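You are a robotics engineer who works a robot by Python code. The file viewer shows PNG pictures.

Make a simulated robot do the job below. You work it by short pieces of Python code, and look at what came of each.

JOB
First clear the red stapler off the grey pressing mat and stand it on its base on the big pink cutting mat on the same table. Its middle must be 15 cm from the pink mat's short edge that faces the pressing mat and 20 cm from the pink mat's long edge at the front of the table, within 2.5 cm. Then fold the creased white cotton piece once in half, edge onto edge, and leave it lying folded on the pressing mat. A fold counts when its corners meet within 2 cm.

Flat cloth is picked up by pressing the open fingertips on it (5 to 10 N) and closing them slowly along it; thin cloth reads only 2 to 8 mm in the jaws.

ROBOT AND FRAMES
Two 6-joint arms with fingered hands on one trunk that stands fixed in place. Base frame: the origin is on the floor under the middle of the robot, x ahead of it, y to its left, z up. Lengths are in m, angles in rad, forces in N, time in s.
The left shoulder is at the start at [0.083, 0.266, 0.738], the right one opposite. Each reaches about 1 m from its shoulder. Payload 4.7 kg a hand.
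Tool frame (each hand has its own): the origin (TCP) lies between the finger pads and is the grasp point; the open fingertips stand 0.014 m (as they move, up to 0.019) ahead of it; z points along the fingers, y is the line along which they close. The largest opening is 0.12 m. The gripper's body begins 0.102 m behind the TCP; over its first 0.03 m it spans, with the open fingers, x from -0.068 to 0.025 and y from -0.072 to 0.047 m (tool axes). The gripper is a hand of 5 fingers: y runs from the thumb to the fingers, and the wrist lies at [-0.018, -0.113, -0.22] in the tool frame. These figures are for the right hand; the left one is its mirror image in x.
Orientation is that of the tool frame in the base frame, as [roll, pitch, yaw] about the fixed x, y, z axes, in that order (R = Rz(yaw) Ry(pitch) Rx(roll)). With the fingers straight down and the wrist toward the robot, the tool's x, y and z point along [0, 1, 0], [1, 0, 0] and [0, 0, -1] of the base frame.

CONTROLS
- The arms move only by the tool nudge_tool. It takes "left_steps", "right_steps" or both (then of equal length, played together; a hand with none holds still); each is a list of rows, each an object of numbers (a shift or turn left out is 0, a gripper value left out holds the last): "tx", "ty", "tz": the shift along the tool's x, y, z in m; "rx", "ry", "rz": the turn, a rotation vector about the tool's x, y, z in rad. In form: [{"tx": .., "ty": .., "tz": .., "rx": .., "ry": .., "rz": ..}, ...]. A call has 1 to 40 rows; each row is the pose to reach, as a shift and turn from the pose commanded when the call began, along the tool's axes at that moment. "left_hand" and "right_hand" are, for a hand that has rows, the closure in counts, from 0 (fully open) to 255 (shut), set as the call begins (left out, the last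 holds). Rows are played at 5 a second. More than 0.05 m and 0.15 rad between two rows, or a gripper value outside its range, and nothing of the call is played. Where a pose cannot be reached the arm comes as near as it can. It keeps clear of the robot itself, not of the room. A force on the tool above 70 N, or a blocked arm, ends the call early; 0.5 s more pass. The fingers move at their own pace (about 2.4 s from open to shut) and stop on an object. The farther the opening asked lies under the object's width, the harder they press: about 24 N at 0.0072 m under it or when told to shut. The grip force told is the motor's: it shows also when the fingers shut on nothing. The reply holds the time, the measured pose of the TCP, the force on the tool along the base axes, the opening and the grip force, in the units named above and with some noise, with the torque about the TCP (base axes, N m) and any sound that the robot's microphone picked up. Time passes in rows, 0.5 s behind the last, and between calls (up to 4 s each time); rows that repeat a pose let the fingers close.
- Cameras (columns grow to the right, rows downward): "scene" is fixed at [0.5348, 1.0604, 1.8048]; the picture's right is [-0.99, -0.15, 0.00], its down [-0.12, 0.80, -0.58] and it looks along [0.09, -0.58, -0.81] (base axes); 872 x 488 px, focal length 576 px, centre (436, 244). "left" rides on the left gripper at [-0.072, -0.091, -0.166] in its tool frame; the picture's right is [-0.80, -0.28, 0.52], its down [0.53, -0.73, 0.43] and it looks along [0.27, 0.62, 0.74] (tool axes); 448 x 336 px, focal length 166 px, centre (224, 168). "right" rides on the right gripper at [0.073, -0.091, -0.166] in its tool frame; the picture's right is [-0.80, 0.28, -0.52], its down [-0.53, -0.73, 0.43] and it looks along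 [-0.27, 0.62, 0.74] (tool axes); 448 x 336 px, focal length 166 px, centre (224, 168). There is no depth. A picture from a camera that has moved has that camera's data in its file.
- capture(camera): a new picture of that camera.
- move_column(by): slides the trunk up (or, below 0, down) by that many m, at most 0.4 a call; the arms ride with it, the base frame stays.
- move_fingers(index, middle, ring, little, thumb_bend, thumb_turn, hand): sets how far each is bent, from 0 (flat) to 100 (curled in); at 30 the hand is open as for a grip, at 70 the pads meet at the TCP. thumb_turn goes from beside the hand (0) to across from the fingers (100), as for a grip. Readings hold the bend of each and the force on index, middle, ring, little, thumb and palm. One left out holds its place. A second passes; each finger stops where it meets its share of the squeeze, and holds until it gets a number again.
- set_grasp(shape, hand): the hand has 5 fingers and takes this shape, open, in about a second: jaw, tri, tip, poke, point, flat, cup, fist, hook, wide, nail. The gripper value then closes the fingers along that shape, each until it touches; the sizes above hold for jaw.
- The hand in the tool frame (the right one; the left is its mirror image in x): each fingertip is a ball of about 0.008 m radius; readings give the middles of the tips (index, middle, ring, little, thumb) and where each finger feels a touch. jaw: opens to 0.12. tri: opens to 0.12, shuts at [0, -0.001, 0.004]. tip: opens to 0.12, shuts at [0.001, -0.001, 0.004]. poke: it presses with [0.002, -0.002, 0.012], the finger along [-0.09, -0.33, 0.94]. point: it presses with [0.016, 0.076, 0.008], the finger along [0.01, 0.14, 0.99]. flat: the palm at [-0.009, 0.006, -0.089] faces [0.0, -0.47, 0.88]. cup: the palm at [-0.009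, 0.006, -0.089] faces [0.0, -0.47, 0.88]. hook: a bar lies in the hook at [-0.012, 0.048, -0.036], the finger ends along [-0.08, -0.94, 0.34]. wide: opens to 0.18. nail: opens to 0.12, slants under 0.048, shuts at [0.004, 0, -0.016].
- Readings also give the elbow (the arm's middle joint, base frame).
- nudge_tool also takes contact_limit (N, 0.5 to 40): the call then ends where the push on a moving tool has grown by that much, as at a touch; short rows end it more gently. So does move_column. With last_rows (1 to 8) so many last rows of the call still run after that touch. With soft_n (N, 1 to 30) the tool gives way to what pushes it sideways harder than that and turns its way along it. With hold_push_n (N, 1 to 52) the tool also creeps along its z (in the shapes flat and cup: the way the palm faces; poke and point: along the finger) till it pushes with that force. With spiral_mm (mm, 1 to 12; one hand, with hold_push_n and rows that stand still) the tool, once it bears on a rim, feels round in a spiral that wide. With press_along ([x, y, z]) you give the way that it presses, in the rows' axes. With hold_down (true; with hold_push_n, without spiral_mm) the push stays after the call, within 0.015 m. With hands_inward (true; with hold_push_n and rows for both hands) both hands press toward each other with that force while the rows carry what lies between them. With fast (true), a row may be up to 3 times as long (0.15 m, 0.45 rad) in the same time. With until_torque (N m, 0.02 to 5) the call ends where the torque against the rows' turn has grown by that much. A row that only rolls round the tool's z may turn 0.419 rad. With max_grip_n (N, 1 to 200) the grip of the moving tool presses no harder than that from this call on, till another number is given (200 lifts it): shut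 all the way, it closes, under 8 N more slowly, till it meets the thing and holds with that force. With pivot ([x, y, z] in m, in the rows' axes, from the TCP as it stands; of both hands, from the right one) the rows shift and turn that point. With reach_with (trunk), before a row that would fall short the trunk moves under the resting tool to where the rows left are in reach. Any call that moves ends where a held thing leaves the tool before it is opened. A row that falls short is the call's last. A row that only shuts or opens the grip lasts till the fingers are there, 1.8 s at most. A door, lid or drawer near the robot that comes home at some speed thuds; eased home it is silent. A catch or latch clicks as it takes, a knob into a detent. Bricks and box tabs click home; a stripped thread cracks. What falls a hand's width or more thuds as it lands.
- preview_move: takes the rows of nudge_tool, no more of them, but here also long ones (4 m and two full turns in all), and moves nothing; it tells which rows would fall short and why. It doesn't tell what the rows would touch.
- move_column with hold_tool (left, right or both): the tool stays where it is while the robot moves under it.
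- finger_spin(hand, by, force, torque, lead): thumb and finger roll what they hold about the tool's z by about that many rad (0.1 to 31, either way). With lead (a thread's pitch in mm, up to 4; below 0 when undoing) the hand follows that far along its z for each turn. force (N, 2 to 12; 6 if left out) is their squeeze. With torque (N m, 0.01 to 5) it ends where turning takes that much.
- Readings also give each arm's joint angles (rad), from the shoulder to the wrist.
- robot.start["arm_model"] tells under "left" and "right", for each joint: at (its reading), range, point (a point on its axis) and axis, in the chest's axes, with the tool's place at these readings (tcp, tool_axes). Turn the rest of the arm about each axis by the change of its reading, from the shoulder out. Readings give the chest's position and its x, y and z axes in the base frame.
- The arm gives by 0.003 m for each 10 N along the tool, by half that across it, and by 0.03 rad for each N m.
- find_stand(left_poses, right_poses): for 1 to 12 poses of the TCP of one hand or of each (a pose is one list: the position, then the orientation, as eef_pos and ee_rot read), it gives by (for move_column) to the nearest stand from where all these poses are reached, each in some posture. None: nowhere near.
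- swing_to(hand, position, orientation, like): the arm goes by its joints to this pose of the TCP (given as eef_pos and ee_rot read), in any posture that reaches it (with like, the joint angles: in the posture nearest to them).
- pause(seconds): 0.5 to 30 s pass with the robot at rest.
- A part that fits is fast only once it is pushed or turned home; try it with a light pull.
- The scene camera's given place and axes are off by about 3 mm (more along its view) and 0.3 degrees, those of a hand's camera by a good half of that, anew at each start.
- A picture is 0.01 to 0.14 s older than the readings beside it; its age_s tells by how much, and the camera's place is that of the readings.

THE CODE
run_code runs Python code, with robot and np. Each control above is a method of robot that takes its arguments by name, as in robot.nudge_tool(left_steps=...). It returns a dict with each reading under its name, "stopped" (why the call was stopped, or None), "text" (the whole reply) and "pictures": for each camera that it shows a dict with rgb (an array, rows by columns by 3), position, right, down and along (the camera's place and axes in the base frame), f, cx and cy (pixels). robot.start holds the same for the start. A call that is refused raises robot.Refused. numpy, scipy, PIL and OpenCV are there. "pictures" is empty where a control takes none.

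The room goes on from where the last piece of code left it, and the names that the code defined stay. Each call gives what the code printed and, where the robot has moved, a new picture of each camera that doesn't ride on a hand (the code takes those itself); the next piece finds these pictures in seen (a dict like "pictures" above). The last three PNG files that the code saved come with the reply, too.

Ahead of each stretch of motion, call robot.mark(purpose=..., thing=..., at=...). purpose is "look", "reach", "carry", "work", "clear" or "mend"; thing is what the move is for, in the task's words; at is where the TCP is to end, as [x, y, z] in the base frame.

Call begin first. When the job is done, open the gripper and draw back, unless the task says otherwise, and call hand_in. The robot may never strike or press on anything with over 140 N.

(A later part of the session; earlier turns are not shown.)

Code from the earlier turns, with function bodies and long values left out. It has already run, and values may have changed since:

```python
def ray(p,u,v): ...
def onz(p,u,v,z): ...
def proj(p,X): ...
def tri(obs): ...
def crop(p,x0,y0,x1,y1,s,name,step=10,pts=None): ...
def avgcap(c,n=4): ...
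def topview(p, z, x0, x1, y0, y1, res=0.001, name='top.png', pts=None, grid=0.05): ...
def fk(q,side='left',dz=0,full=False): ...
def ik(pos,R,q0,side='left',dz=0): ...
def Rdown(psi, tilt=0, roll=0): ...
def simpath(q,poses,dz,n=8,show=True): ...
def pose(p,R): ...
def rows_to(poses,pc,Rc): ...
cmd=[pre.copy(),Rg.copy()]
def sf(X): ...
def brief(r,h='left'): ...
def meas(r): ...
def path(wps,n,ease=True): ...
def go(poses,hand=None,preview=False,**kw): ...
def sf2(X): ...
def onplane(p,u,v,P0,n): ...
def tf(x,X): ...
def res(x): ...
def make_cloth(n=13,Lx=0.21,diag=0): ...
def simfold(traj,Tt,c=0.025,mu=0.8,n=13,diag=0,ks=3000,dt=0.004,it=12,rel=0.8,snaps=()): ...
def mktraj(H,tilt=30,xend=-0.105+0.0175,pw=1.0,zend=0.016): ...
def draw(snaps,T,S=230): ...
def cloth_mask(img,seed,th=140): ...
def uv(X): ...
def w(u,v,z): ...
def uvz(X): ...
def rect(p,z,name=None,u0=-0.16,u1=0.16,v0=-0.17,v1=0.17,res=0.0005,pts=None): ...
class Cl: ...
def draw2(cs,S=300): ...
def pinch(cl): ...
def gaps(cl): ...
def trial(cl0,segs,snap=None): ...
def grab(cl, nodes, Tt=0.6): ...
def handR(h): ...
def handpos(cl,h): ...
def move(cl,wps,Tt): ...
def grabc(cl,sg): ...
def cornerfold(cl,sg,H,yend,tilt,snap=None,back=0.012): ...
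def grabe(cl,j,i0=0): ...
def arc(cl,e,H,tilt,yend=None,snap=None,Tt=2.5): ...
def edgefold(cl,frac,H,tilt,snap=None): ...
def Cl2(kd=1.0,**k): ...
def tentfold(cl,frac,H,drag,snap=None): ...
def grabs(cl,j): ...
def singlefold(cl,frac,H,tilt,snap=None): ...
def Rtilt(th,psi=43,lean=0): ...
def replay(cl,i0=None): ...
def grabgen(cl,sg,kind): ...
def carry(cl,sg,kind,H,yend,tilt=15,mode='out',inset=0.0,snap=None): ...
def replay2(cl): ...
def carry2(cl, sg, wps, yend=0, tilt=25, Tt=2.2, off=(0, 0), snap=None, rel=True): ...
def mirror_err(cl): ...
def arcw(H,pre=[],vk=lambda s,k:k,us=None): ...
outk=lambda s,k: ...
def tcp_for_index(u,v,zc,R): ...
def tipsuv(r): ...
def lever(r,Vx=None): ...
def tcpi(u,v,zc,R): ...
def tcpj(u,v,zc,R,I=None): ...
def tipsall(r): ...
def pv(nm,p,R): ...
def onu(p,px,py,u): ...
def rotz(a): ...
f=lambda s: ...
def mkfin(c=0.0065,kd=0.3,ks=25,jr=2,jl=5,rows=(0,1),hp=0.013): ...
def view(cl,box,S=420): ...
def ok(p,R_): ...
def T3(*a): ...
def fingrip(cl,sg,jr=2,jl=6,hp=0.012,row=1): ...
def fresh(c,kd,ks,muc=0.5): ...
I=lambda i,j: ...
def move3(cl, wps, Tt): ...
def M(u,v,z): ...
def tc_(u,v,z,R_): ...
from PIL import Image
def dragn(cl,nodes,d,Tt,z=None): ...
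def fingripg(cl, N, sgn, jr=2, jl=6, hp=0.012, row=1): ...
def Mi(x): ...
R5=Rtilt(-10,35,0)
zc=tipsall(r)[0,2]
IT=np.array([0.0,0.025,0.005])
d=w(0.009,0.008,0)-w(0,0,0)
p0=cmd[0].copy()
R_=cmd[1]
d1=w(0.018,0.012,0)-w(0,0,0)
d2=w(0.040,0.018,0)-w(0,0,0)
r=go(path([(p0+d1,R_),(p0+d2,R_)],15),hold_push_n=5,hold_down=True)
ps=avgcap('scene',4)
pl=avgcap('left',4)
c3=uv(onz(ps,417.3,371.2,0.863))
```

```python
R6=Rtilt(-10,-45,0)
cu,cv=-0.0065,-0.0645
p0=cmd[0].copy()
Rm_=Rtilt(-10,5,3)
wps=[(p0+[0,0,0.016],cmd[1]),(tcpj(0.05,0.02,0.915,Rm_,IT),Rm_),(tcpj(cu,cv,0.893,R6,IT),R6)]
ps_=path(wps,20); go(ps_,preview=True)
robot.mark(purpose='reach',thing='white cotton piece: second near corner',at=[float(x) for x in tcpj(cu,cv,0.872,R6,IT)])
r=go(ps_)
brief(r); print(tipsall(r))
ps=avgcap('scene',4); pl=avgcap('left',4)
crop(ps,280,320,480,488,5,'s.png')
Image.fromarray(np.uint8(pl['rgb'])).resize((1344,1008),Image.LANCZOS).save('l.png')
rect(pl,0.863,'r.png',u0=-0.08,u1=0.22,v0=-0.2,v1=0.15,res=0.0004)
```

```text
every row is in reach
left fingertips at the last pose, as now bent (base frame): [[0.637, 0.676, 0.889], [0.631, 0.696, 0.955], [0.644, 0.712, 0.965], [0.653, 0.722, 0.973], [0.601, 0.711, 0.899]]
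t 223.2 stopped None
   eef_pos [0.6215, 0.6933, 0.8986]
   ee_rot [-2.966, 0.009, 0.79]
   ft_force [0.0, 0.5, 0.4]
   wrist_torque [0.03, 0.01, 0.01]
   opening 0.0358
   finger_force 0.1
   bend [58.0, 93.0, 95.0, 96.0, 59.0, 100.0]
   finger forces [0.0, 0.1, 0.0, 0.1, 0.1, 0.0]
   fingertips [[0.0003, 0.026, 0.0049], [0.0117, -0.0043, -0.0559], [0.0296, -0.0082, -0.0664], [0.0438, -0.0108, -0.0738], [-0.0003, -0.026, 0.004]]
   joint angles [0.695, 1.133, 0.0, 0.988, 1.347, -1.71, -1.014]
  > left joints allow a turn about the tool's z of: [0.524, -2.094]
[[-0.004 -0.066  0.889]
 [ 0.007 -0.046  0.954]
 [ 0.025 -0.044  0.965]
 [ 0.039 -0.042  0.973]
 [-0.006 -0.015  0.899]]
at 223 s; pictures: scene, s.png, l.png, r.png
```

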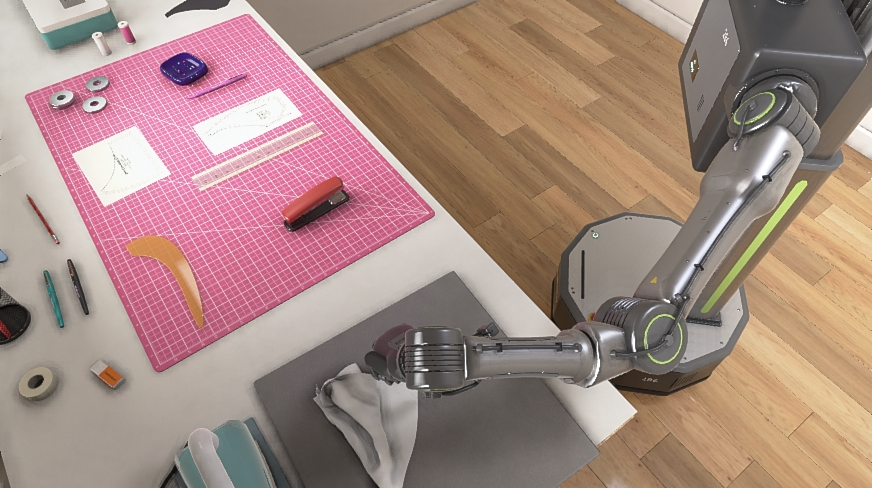

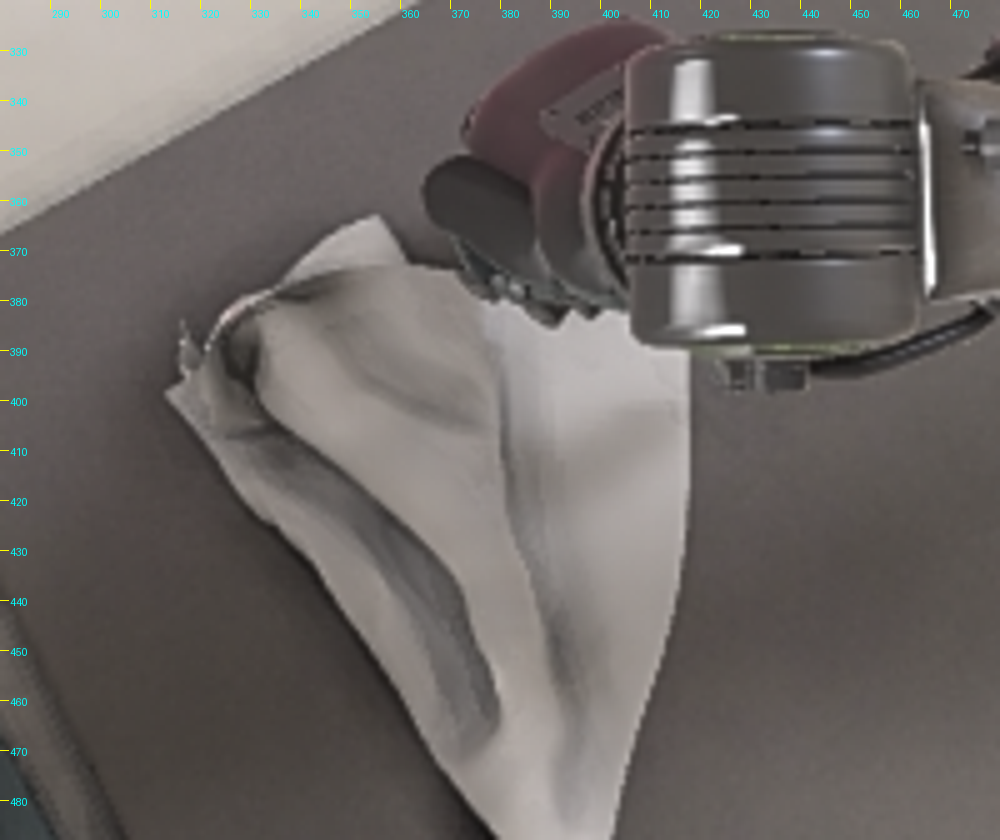

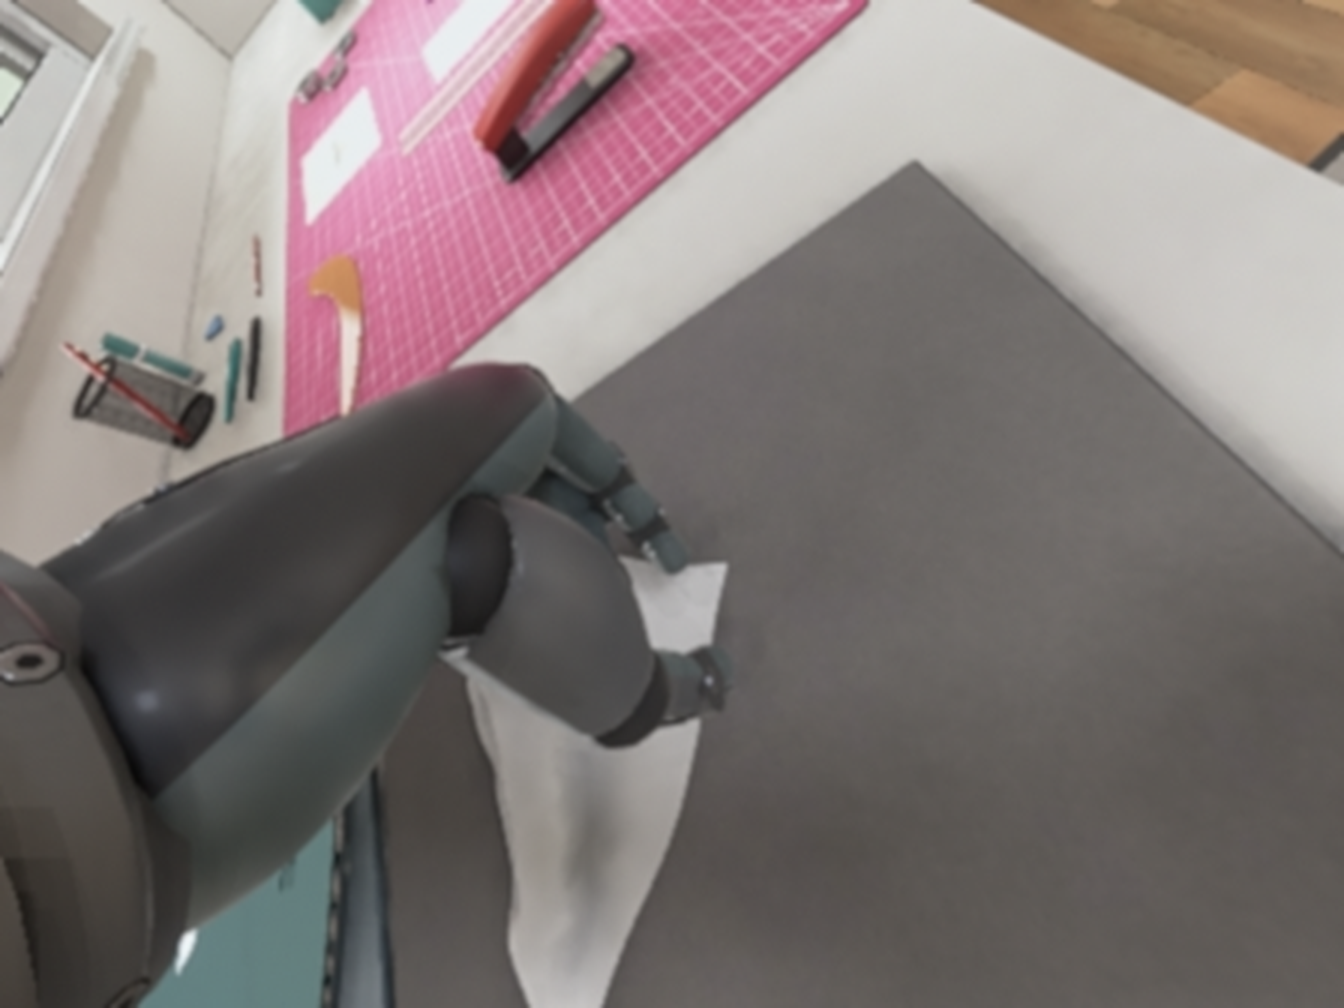

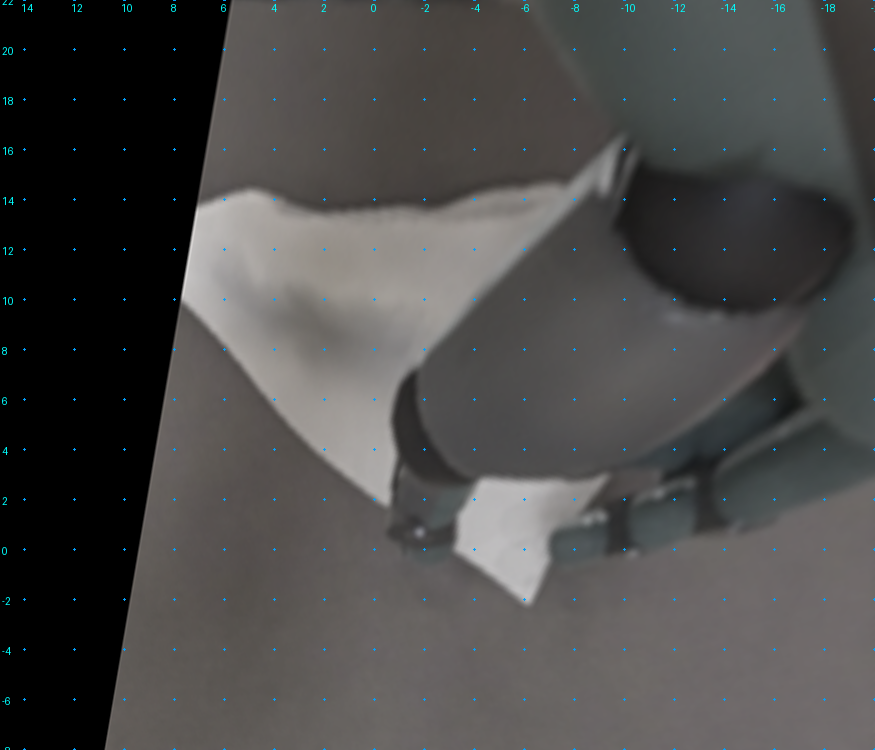

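```python
print(uv(onz(pl,728/3,562/3,0.863)))
cu,cv=-0.0105,-0.059
robot.mark(purpose='reach',thing='white cotton piece: second near corner',at=[float(x) for x in tcpj(cu,cv,0.872,R6,IT)])
zs=[0.887,0.882,0.879,0.877,0.875,0.873,0.871,0.869,0.867]
r=go([(tcpj(cu+0.002*(i==0),cv-0.002*(i==0),z,R6,IT),R6) for i,z in enumerate(zs)],contact_limit=4)
brief(r); print(tipsall(r))
pl=avgcap('left',4); crop(pl,190,140,290,240,9,'l.png')
```

```text
[-0.023 -0.062]
t 225.6 stopped stopped in row 9 (left hand): the force on the tool changed by as much as was asked; the commanded pose now lies on the row's line, as far along as the tool got
   eef_pos [0.6127, 0.6919, 0.8815]
   ee_rot [-2.971, 0.01, 0.79]
   ft_force [-0.6, -0.2, 2.4]
   wrist_torque [-0.05, -0.06, -0.02]
   opening 0.0309
   finger_force 0.0
   bend [58.0, 93.0, 95.0, 96.0, 59.0, 100.0]
   finger forces [2.4, 0.0, 0.0, 0.1, 0.0, 0.2]
   fingertips [[0.0003, 0.025, 0.0044], [0.0117, -0.0043, -0.0559], [0.0296, -0.0082, -0.0664], [0.0438, -0.0108, -0.0738], [-0.0003, -0.026, 0.004]]
   joint angles [0.644, 1.134, 0.0, 1.018, 1.372, -1.679, -1.012]
  > left_touch: [[-0.0024, 0.0273, 0.0142], -, -, -, -]
  > left joints allow a turn about the tool's z of: [0.524, -2.094]
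  > stopped in row 9 (left hand): the force on the tool changed by as much as was asked; the commanded pose now lies on the row's line, as far along as the tool got
[[-0.011 -0.06   0.873]
 [-0.    -0.041  0.937]
 [ 0.018 -0.038  0.948]
 [ 0.032 -0.037  0.956]
 [-0.014 -0.01   0.882]]
at 226 s; pictures: scene, l.png
```

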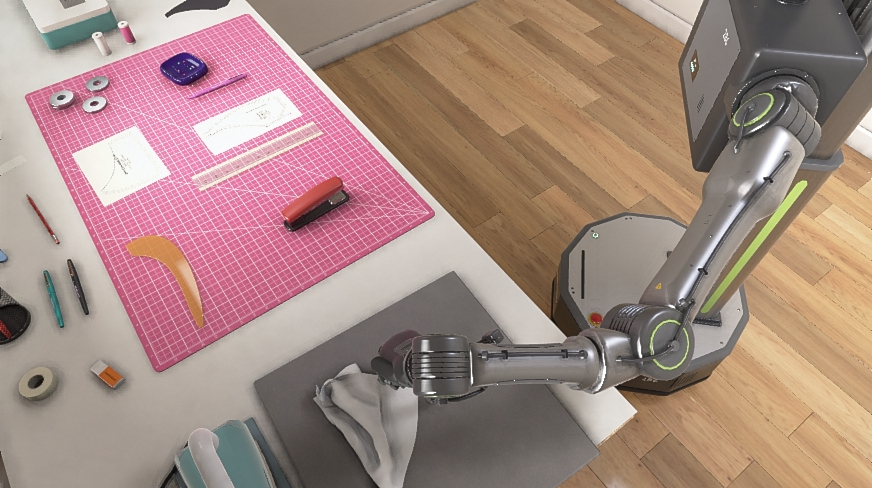

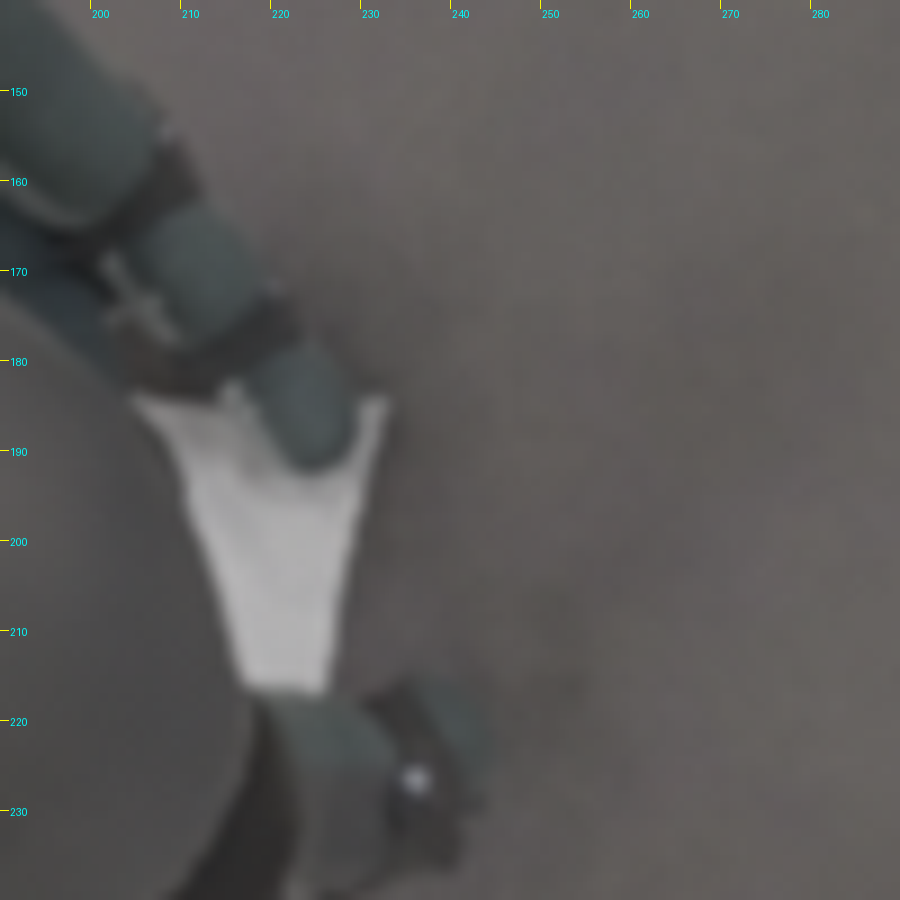

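```python
p0=cmd[0].copy(); R_=cmd[1]
d2=w(0.038,0.029,0)-w(0,0,0)
robot.mark(purpose='work',thing='white cotton piece: push up a pleat at the second corner',at=[float(x) for x in p0+d2])
r=go([(p0,R_)]*3+path([(p0+d2,R_)],16),hold_push_n=5,hold_down=True)
brief(r); print(tipsall(r))
ps=avgcap('scene',4); pl=avgcap('left',4)
crop(ps,280,320,480,488,5,'s.png')
crop(pl,130,130,290,336,5,'l.png')
rect(pl,0.863,'r.png',u0=-0.08,u1=0.22,v0=-0.2,v1=0.15,res=0.0004)
```

```text
t 229.7 stopped None
   eef_pos [0.622, 0.7389, 0.882]
   ee_rot [-2.971, 0.01, 0.789]
   ft_force [-0.4, -2.9, 5.2]
   wrist_torque [-0.14, -0.07, -0.03]
   opening 0.0319
   finger_force 0.0
   bend [58.0, 93.0, 95.0, 96.0, 59.0, 100.0]
   finger forces [4.0, 0.1, 0.1, 0.0, 0.0, 0.0]
   fingertips [[0.0003, 0.025, 0.0044], [0.0117, -0.0043, -0.0559], [0.0296, -0.0082, -0.0664], [0.0438, -0.0108, -0.0738], [-0.0003, -0.026, 0.004]]
   joint angles [0.794, 1.121, 0.0, 0.703, 1.265, -1.7, -1.237]
  > left_touch: [[-0.0036, 0.0281, 0.0156], -, -, -, -]
  > left joints allow a turn about the tool's z of: [0.175, -2.443]
[[ 0.028 -0.032  0.873]
 [ 0.039 -0.013  0.938]
 [ 0.057 -0.01   0.949]
 [ 0.071 -0.009  0.956]
 [ 0.025  0.018  0.882]]
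at 230 s; pictures: scene, s.png, l.png, r.png
```

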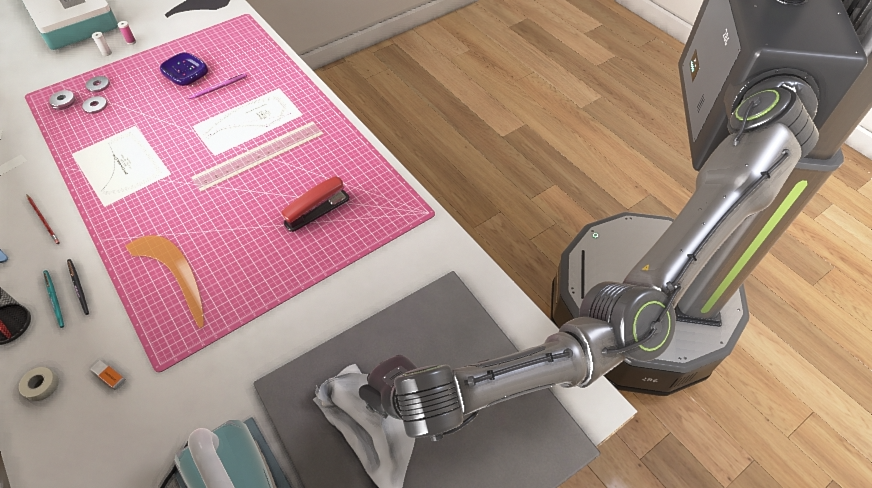

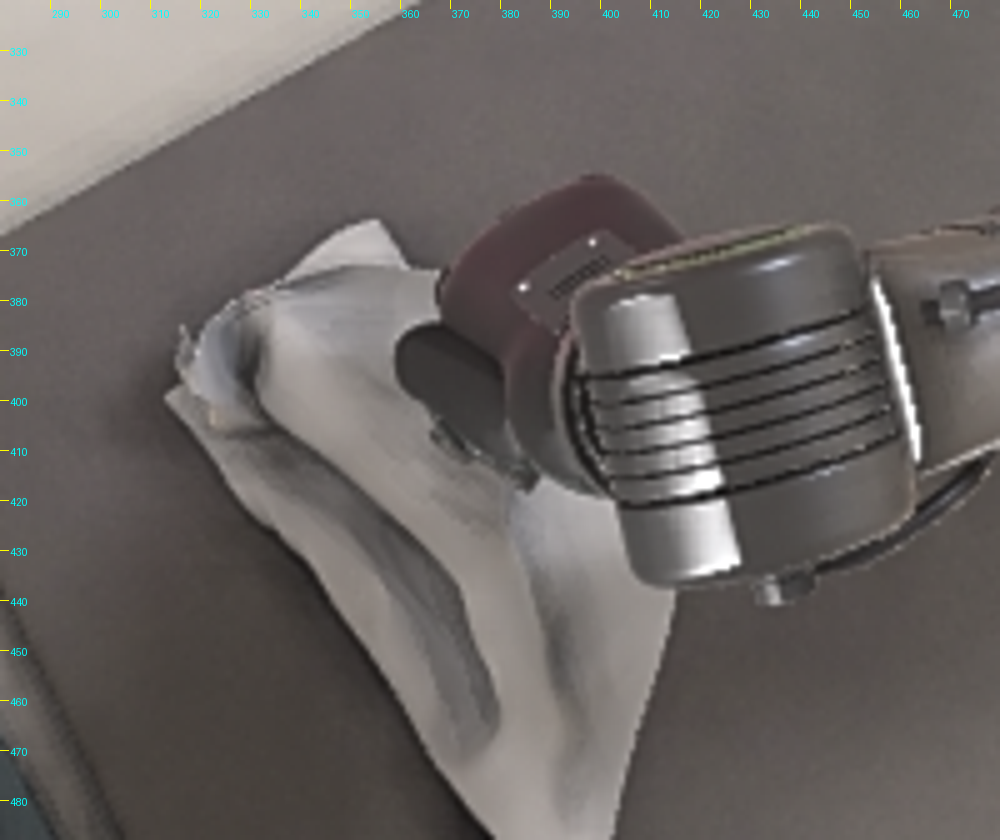

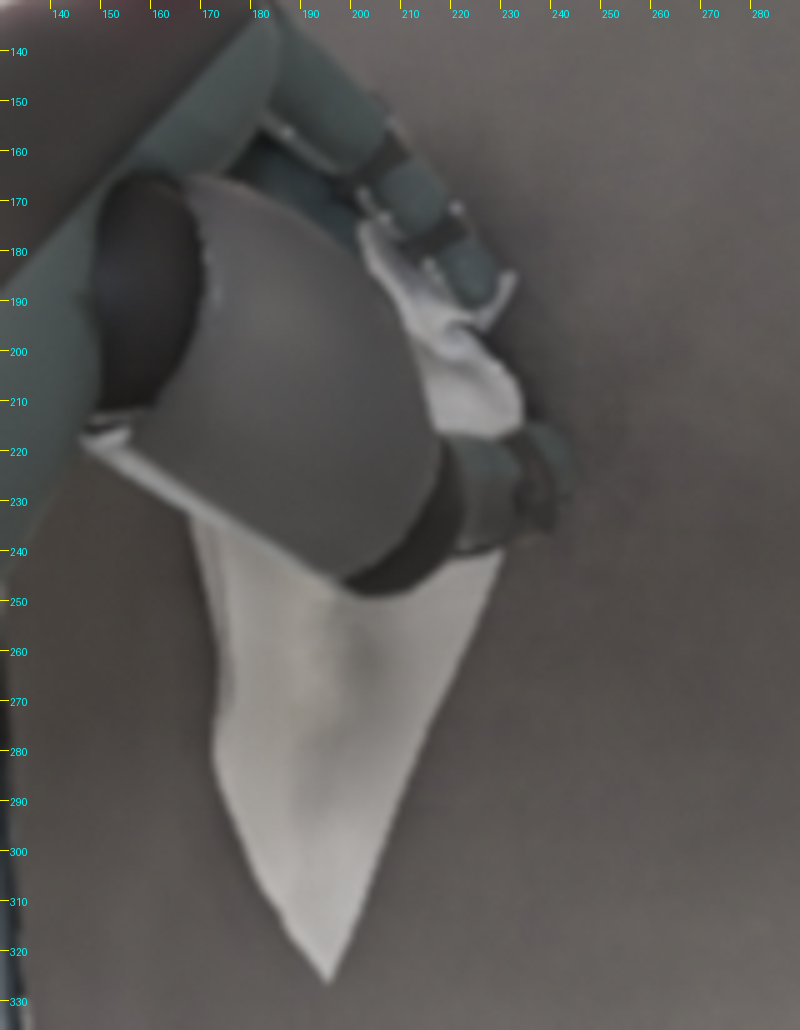

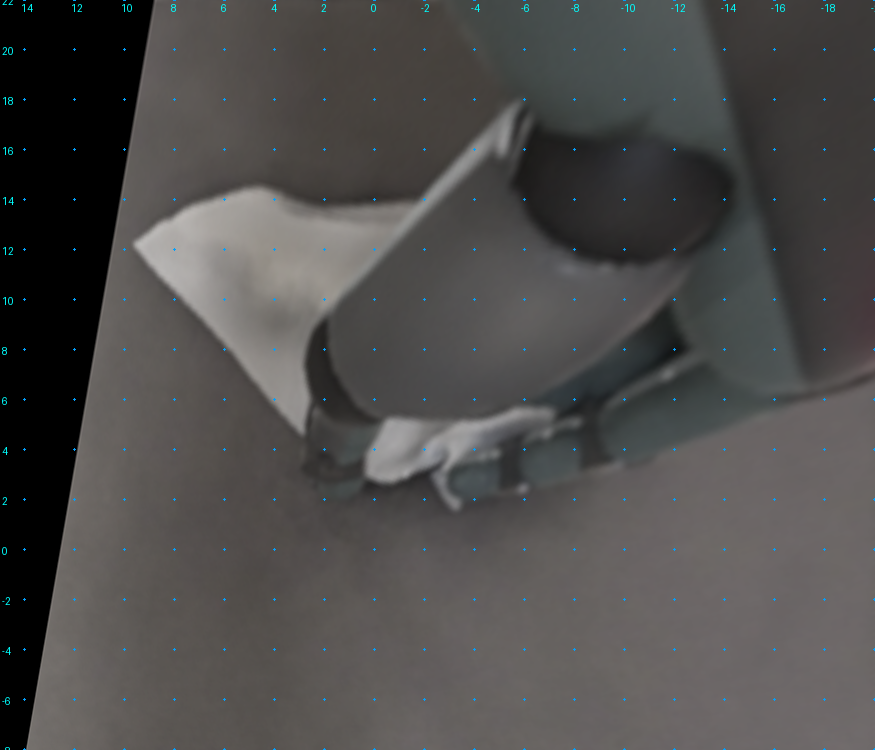

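```python
pl_a=pl
Rg=Rtilt(0,-85,32)
p0=cmd[0].copy()
ph=tc_(0.030,-0.016,0.908,Rg)
Rm_=Rtilt(-6,-58,12)
wps=[(p0+[0,0,0.018],cmd[1]),(tc_(0.026,-0.012,0.910,Rm_),Rm_),(ph,Rg)]
ps_=path(wps,14); go(ps_,preview=True)
robot.mark(purpose='reach',thing='white cotton piece: pleat at the second corner',at=[float(x) for x in tc_(0.035,-0.017,0.874,Rg)])
r=go(ps_,hand=179)
brief(r); print(tipsall(r))
ps=avgcap('scene',4); pl=avgcap('left',4)
crop(ps,280,320,480,488,5,'s.png')
crop(pl,170,130,330,300,6,'l.png')
rect(pl,0.863,'r.png',u0=-0.08,u1=0.22,v0=-0.2,v1=0.15,res=0.0004)
```

```text
every row is in reach
left fingertips at the last pose, as now bent (base frame): [[0.632, 0.712, 0.906], [0.606, 0.738, 0.964], [0.617, 0.743, 0.982], [0.624, 0.746, 0.996], [0.627, 0.762, 0.907]]
t 233.0 stopped None
   eef_pos [0.6256, 0.7348, 0.91]
   ee_rot [-3.141, -0.56, 0.087]
   ft_force [0.6, 0.2, 0.7]
   wrist_torque [-0.01, -0.02, -0.03]
   opening 0.0366
   finger_force 0.1
   bend [58.0, 93.0, 95.0, 96.0, 58.0, 100.0]
   finger forces [0.0, 0.0, 0.0, 0.1, 0.0, 0.1]
   fingertips [[-0.0006, 0.0266, 0.0046], [0.0117, -0.0043, -0.0559], [0.0296, -0.0082, -0.0664], [0.0438, -0.0108, -0.0738], [-0.0002, -0.026, 0.004]]
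   joint angles [0.567, 1.239, 0.0, 0.855, 1.82, -1.593, -2.084]
  > left joints allow a turn about the tool's z of: [0.873, -1.222]
[[ 0.011 -0.036  0.906]
 [ 0.013  0.002  0.964]
 [ 0.023 -0.001  0.982]
 [ 0.031 -0.004  0.996]
 [ 0.044  0.005  0.907]]
at 233 s; pictures: scene, s.png, l.png, r.png
```

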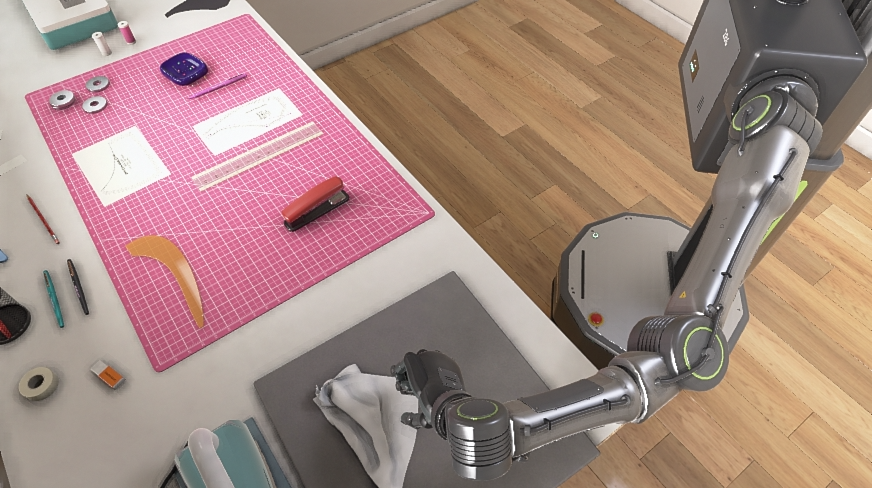

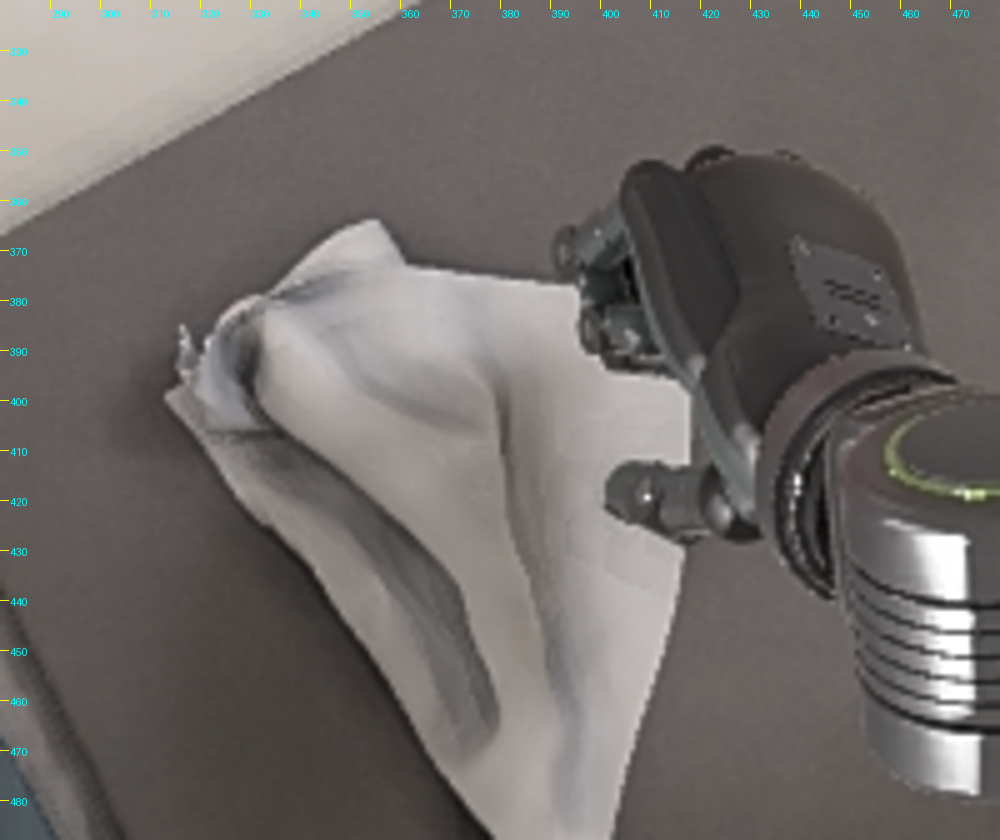

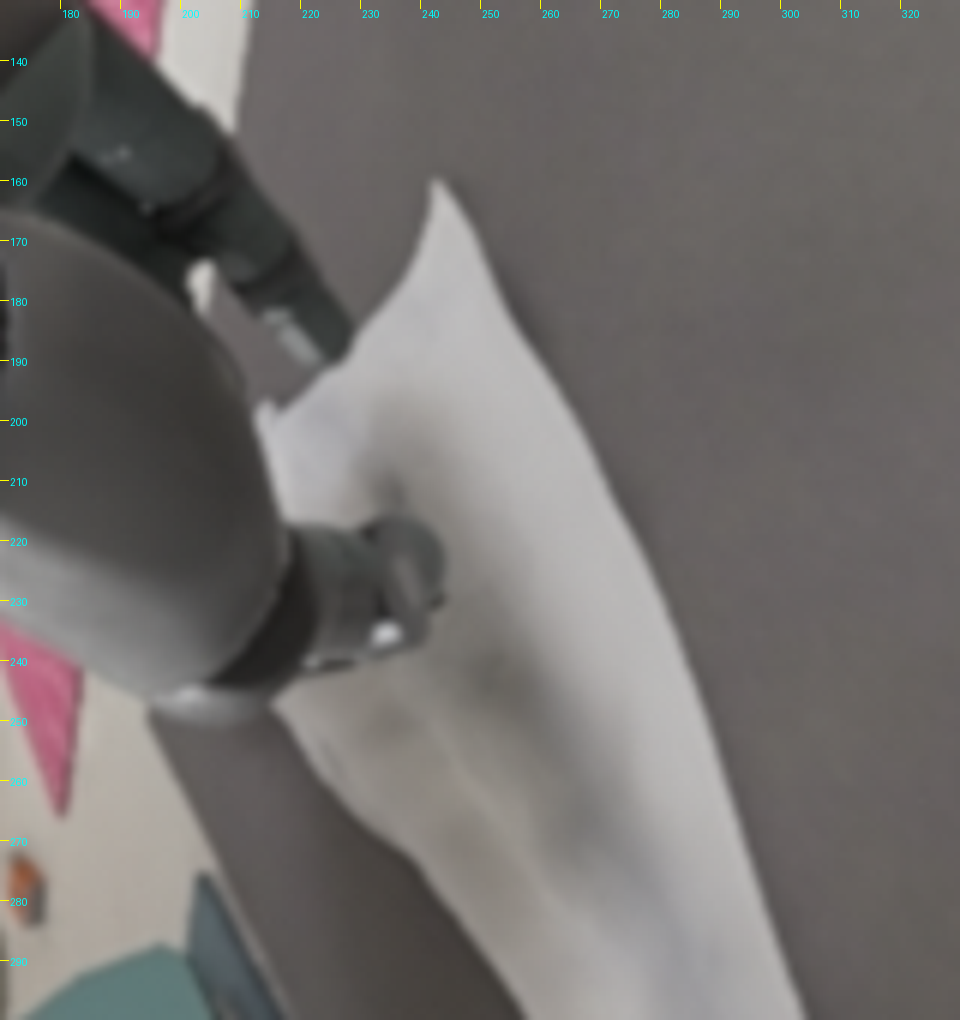

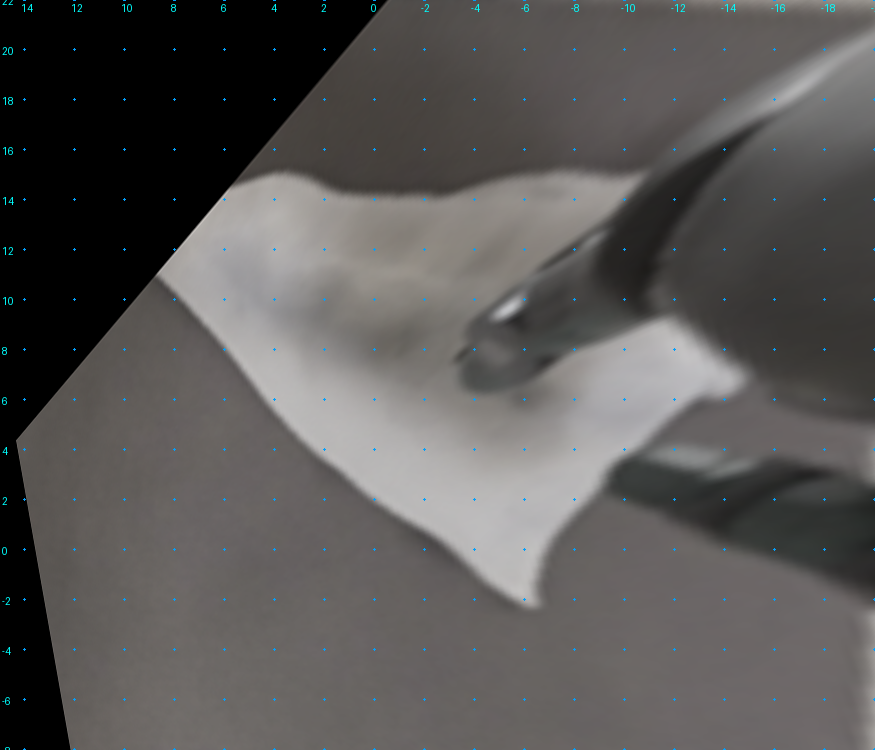

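```python
print(uv(onz(pl,242.7,159,0.863)))
Rg2=Rtilt(-6,-88,28); IT=np.array([-0.0003,0.0262,0.0046])
cu,cv=-0.008,-0.058
print(ok(tcpj(cu,cv,0.872,Rg2,IT),Rg2),ok(tcpj(cu+0.025,cv+0.027,0.872,Rg2,IT),Rg2))
robot.mark(purpose='mend',thing='white cotton piece: second near corner, pleat sprang back',at=[float(x) for x in tcpj(cu,cv,0.872,Rg2,IT)])
r=go(path([(tcpj(cu+0.004,cv+0.004,0.895,Rg2,IT),Rg2),(tcpj(cu,cv,0.883,Rg2,IT),Rg2)],6))
print(tipsall(r)); 
pl=avgcap('left',4); crop(pl,190,140,290,240,9,'l.png',pts=[proj(pl,w(*tipsall(r)[0,:2],0.863)),proj(pl,w(*tipsall(r)[4,:2],0.863))])
rect(pl,0.863,'r.png',u0=-0.05,u1=0.08,v0=-0.11,v1=0.04,res=0.0002)
```

```text
[-0.025 -0.064]
OK  OK 
[[-0.007 -0.055  0.88 ]
 [-0.004 -0.025  0.942]
 [ 0.005 -0.031  0.96 ]
 [ 0.013 -0.036  0.973]
 [ 0.027 -0.016  0.886]]
at 235 s; pictures: scene, l.png, r.png
```

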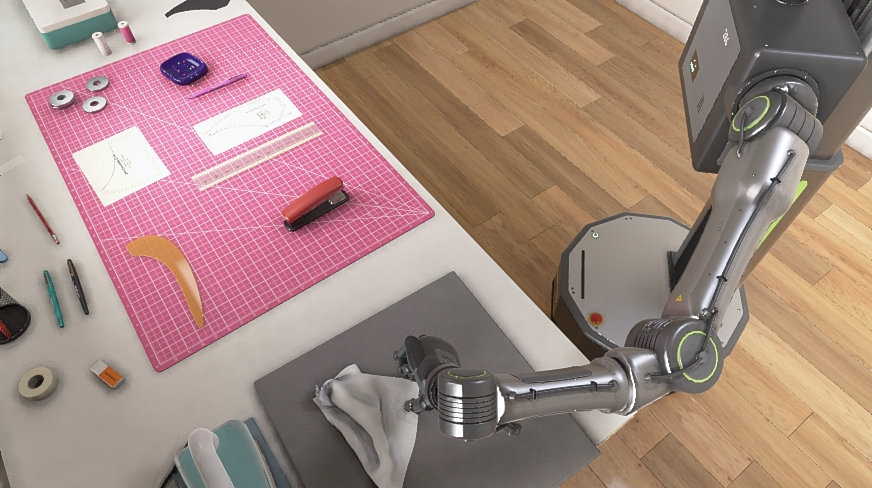

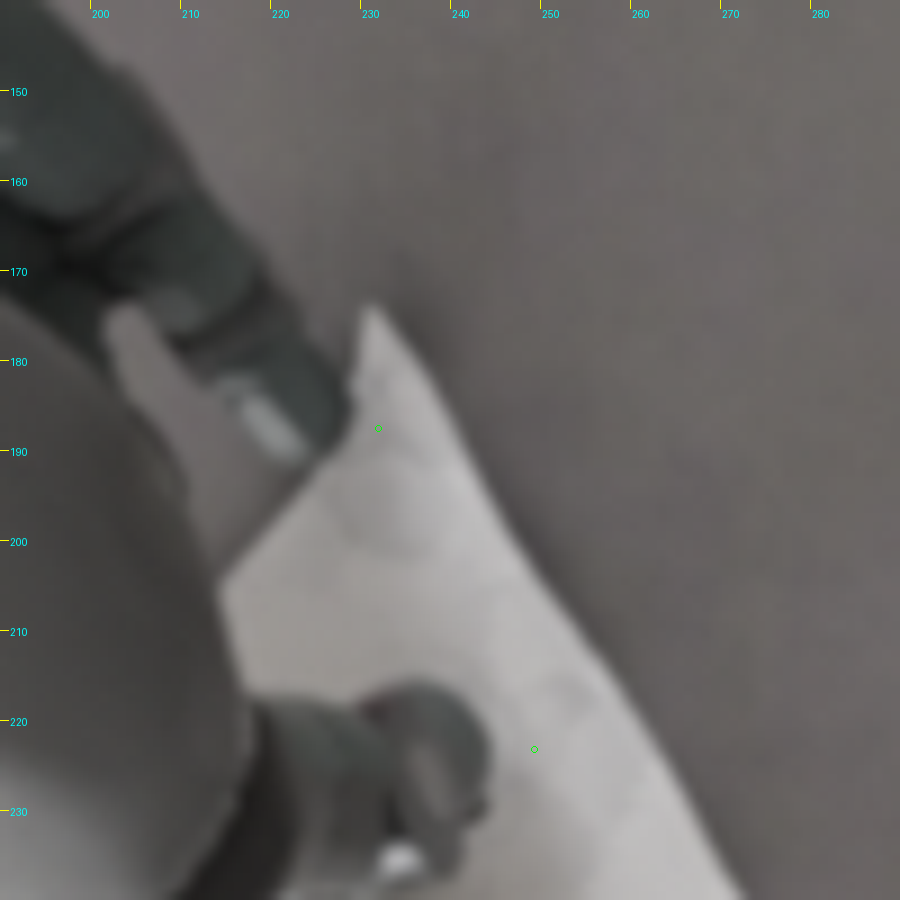

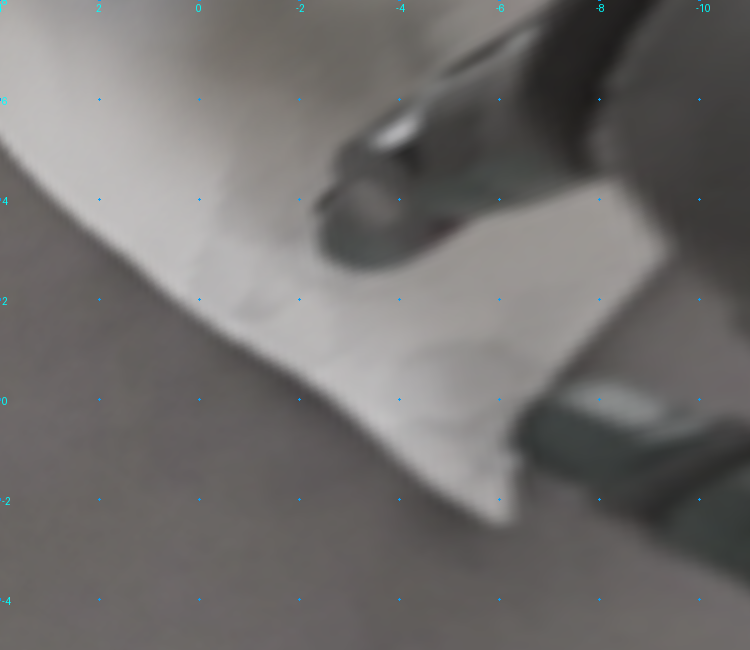

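```python
Rg2=Rtilt(-6,-85,28)
cu,cv=-0.0105,-0.0585
robot.mark(purpose='reach',thing='white cotton piece: second near corner',at=[float(x) for x in tcpj(cu,cv,0.872,Rg2,IT)])
r=go([(tcpj(cu,cv,z,Rg2,IT),Rg2) for z in [0.880,0.878,0.876,0.874,0.872,0.870,0.868,0.866]],contact_limit=4)
brief(r); print(tipsall(r))
if r['stopped']:
    p0=cmd[0].copy(); R_=cmd[1]
    dd=w(np.cos(np.radians(48)),np.sin(np.radians(48)),0)-w(0,0,0)
    robot.mark(purpose='work',thing='white cotton piece: push up a pleat at the second corner',at=[float(x) for x in p0+0.03*dd])
    r=go([(p0,R_)]*3+[(p0+dd*0.012*s,R_) for s in (0.15,0.35,0.57,0.8,1.0)],hold_push_n=5,hold_down=True)
    brief(r); print(tipsall(r))
pl=avgcap('left',4); crop(pl,190,140,290,240,9,'l.png')
```

```text
t 236.5 stopped stopped in row 7 (left hand): the force on the tool changed by as much as was asked; the commanded pose now lies on the row's line, as far along as the tool got
   eef_pos [0.6244, 0.7033, 0.879]
   ee_rot [-3.028, -0.489, 0.032]
   ft_force [1.1, -0.4, 3.5]
   wrist_torque [-0.06, -0.02, 0.02]
   opening 0.0339
   finger_force 0.1
   bend [58.0, 93.0, 95.0, 96.0, 58.0, 100.0]
   finger forces [3.7, 0.1, 0.1, 0.1, 0.0, 0.0]
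   fingertips [[0.0, 0.0254, 0.0045], [0.0117, -0.0043, -0.0559], [0.0296, -0.0082, -0.0664], [0.0438, -0.0108, -0.0738], [-0.0002, -0.026, 0.004]]
   joint angles [0.49, 1.208, 0.0, 1.065, 1.714, -1.536, -1.939]
  > left_touch: [[-0.0046, 0.0286, 0.014], -, -, -, -]
  > left joints allow a turn about the tool's z of: [0.873, -1.222]
  > stopped in row 7 (left hand): the force on the tool changed by as much as was asked; the commanded pose now lies on the row's line, as far along as the tool got
[[-0.01  -0.057  0.873]
 [-0.01  -0.027  0.934]
 [ 0.    -0.032  0.952]
 [ 0.008 -0.037  0.965]
 [ 0.021 -0.016  0.878]]
t 238.7 stopped None
   eef_pos [0.6255, 0.7162, 0.8802]
   ee_rot [-3.028, -0.49, 0.032]
   ft_force [0.6, -1.0, 3.6]
   wrist_torque [-0.1, -0.02, 0.02]
   opening 0.0348
   finger_force 0.1
   bend [57.0, 93.0, 95.0, 96.0, 58.0, 100.0]
   finger forces [3.3, 0.0, 0.0, 0.0, 0.1, 0.0]
   fingertips [[-0.0007, 0.0268, 0.0042], [0.0117, -0.0043, -0.0559], [0.0296, -0.0082, -0.0664], [0.0438, -0.0108, -0.0738], [-0.0002, -0.026, 0.004]]
   joint angles [0.515, 1.206, 0.0, 1.004, 1.703, -1.559, -1.983]
  > left_touch: [[-0.0045, 0.0278, 0.015], -, -, -, -]
  > left joints allow a turn about the tool's z of: [0.873, -1.222]
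[[-0.002 -0.049  0.874]
 [ 0.    -0.018  0.935]
 [ 0.01  -0.023  0.953]
 [ 0.018 -0.028  0.967]
 [ 0.031 -0.008  0.879]]
at 239 s; pictures: scene, l.png
```

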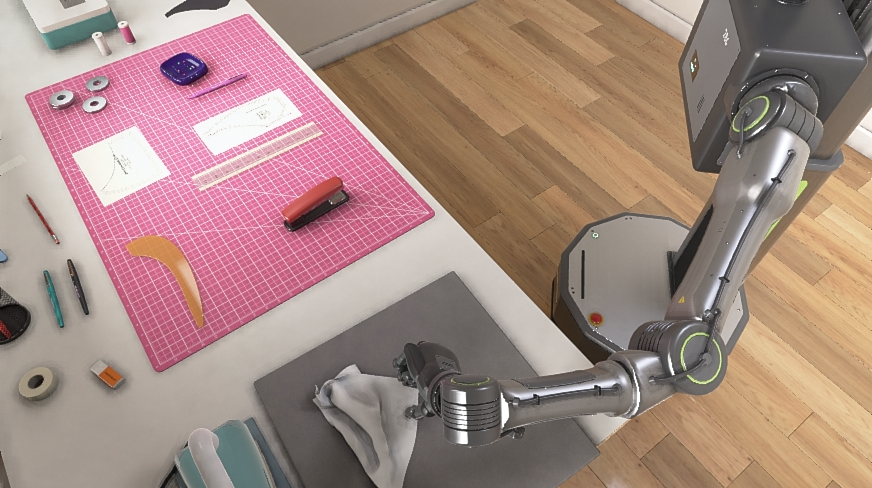

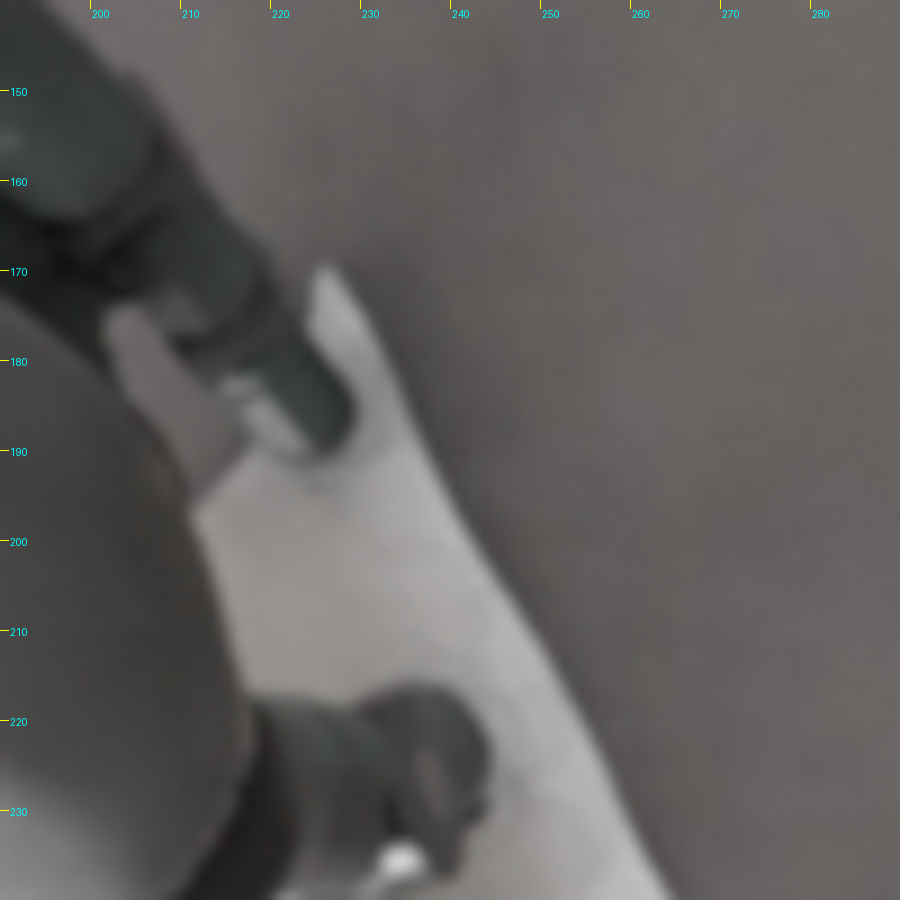

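```python
print(uv(onz(pl,226.2,169.2,0.863)))
rect(pl,0.863,'r.png',u0=-0.05,u1=0.13,v0=-0.11,v1=0.10,res=0.00025)
ps=avgcap('scene',4); crop(ps,340,350,450,460,9,'s.png')
```

```text
[-0.024 -0.06 ]
at 239 s; pictures: r.png, s.png
```

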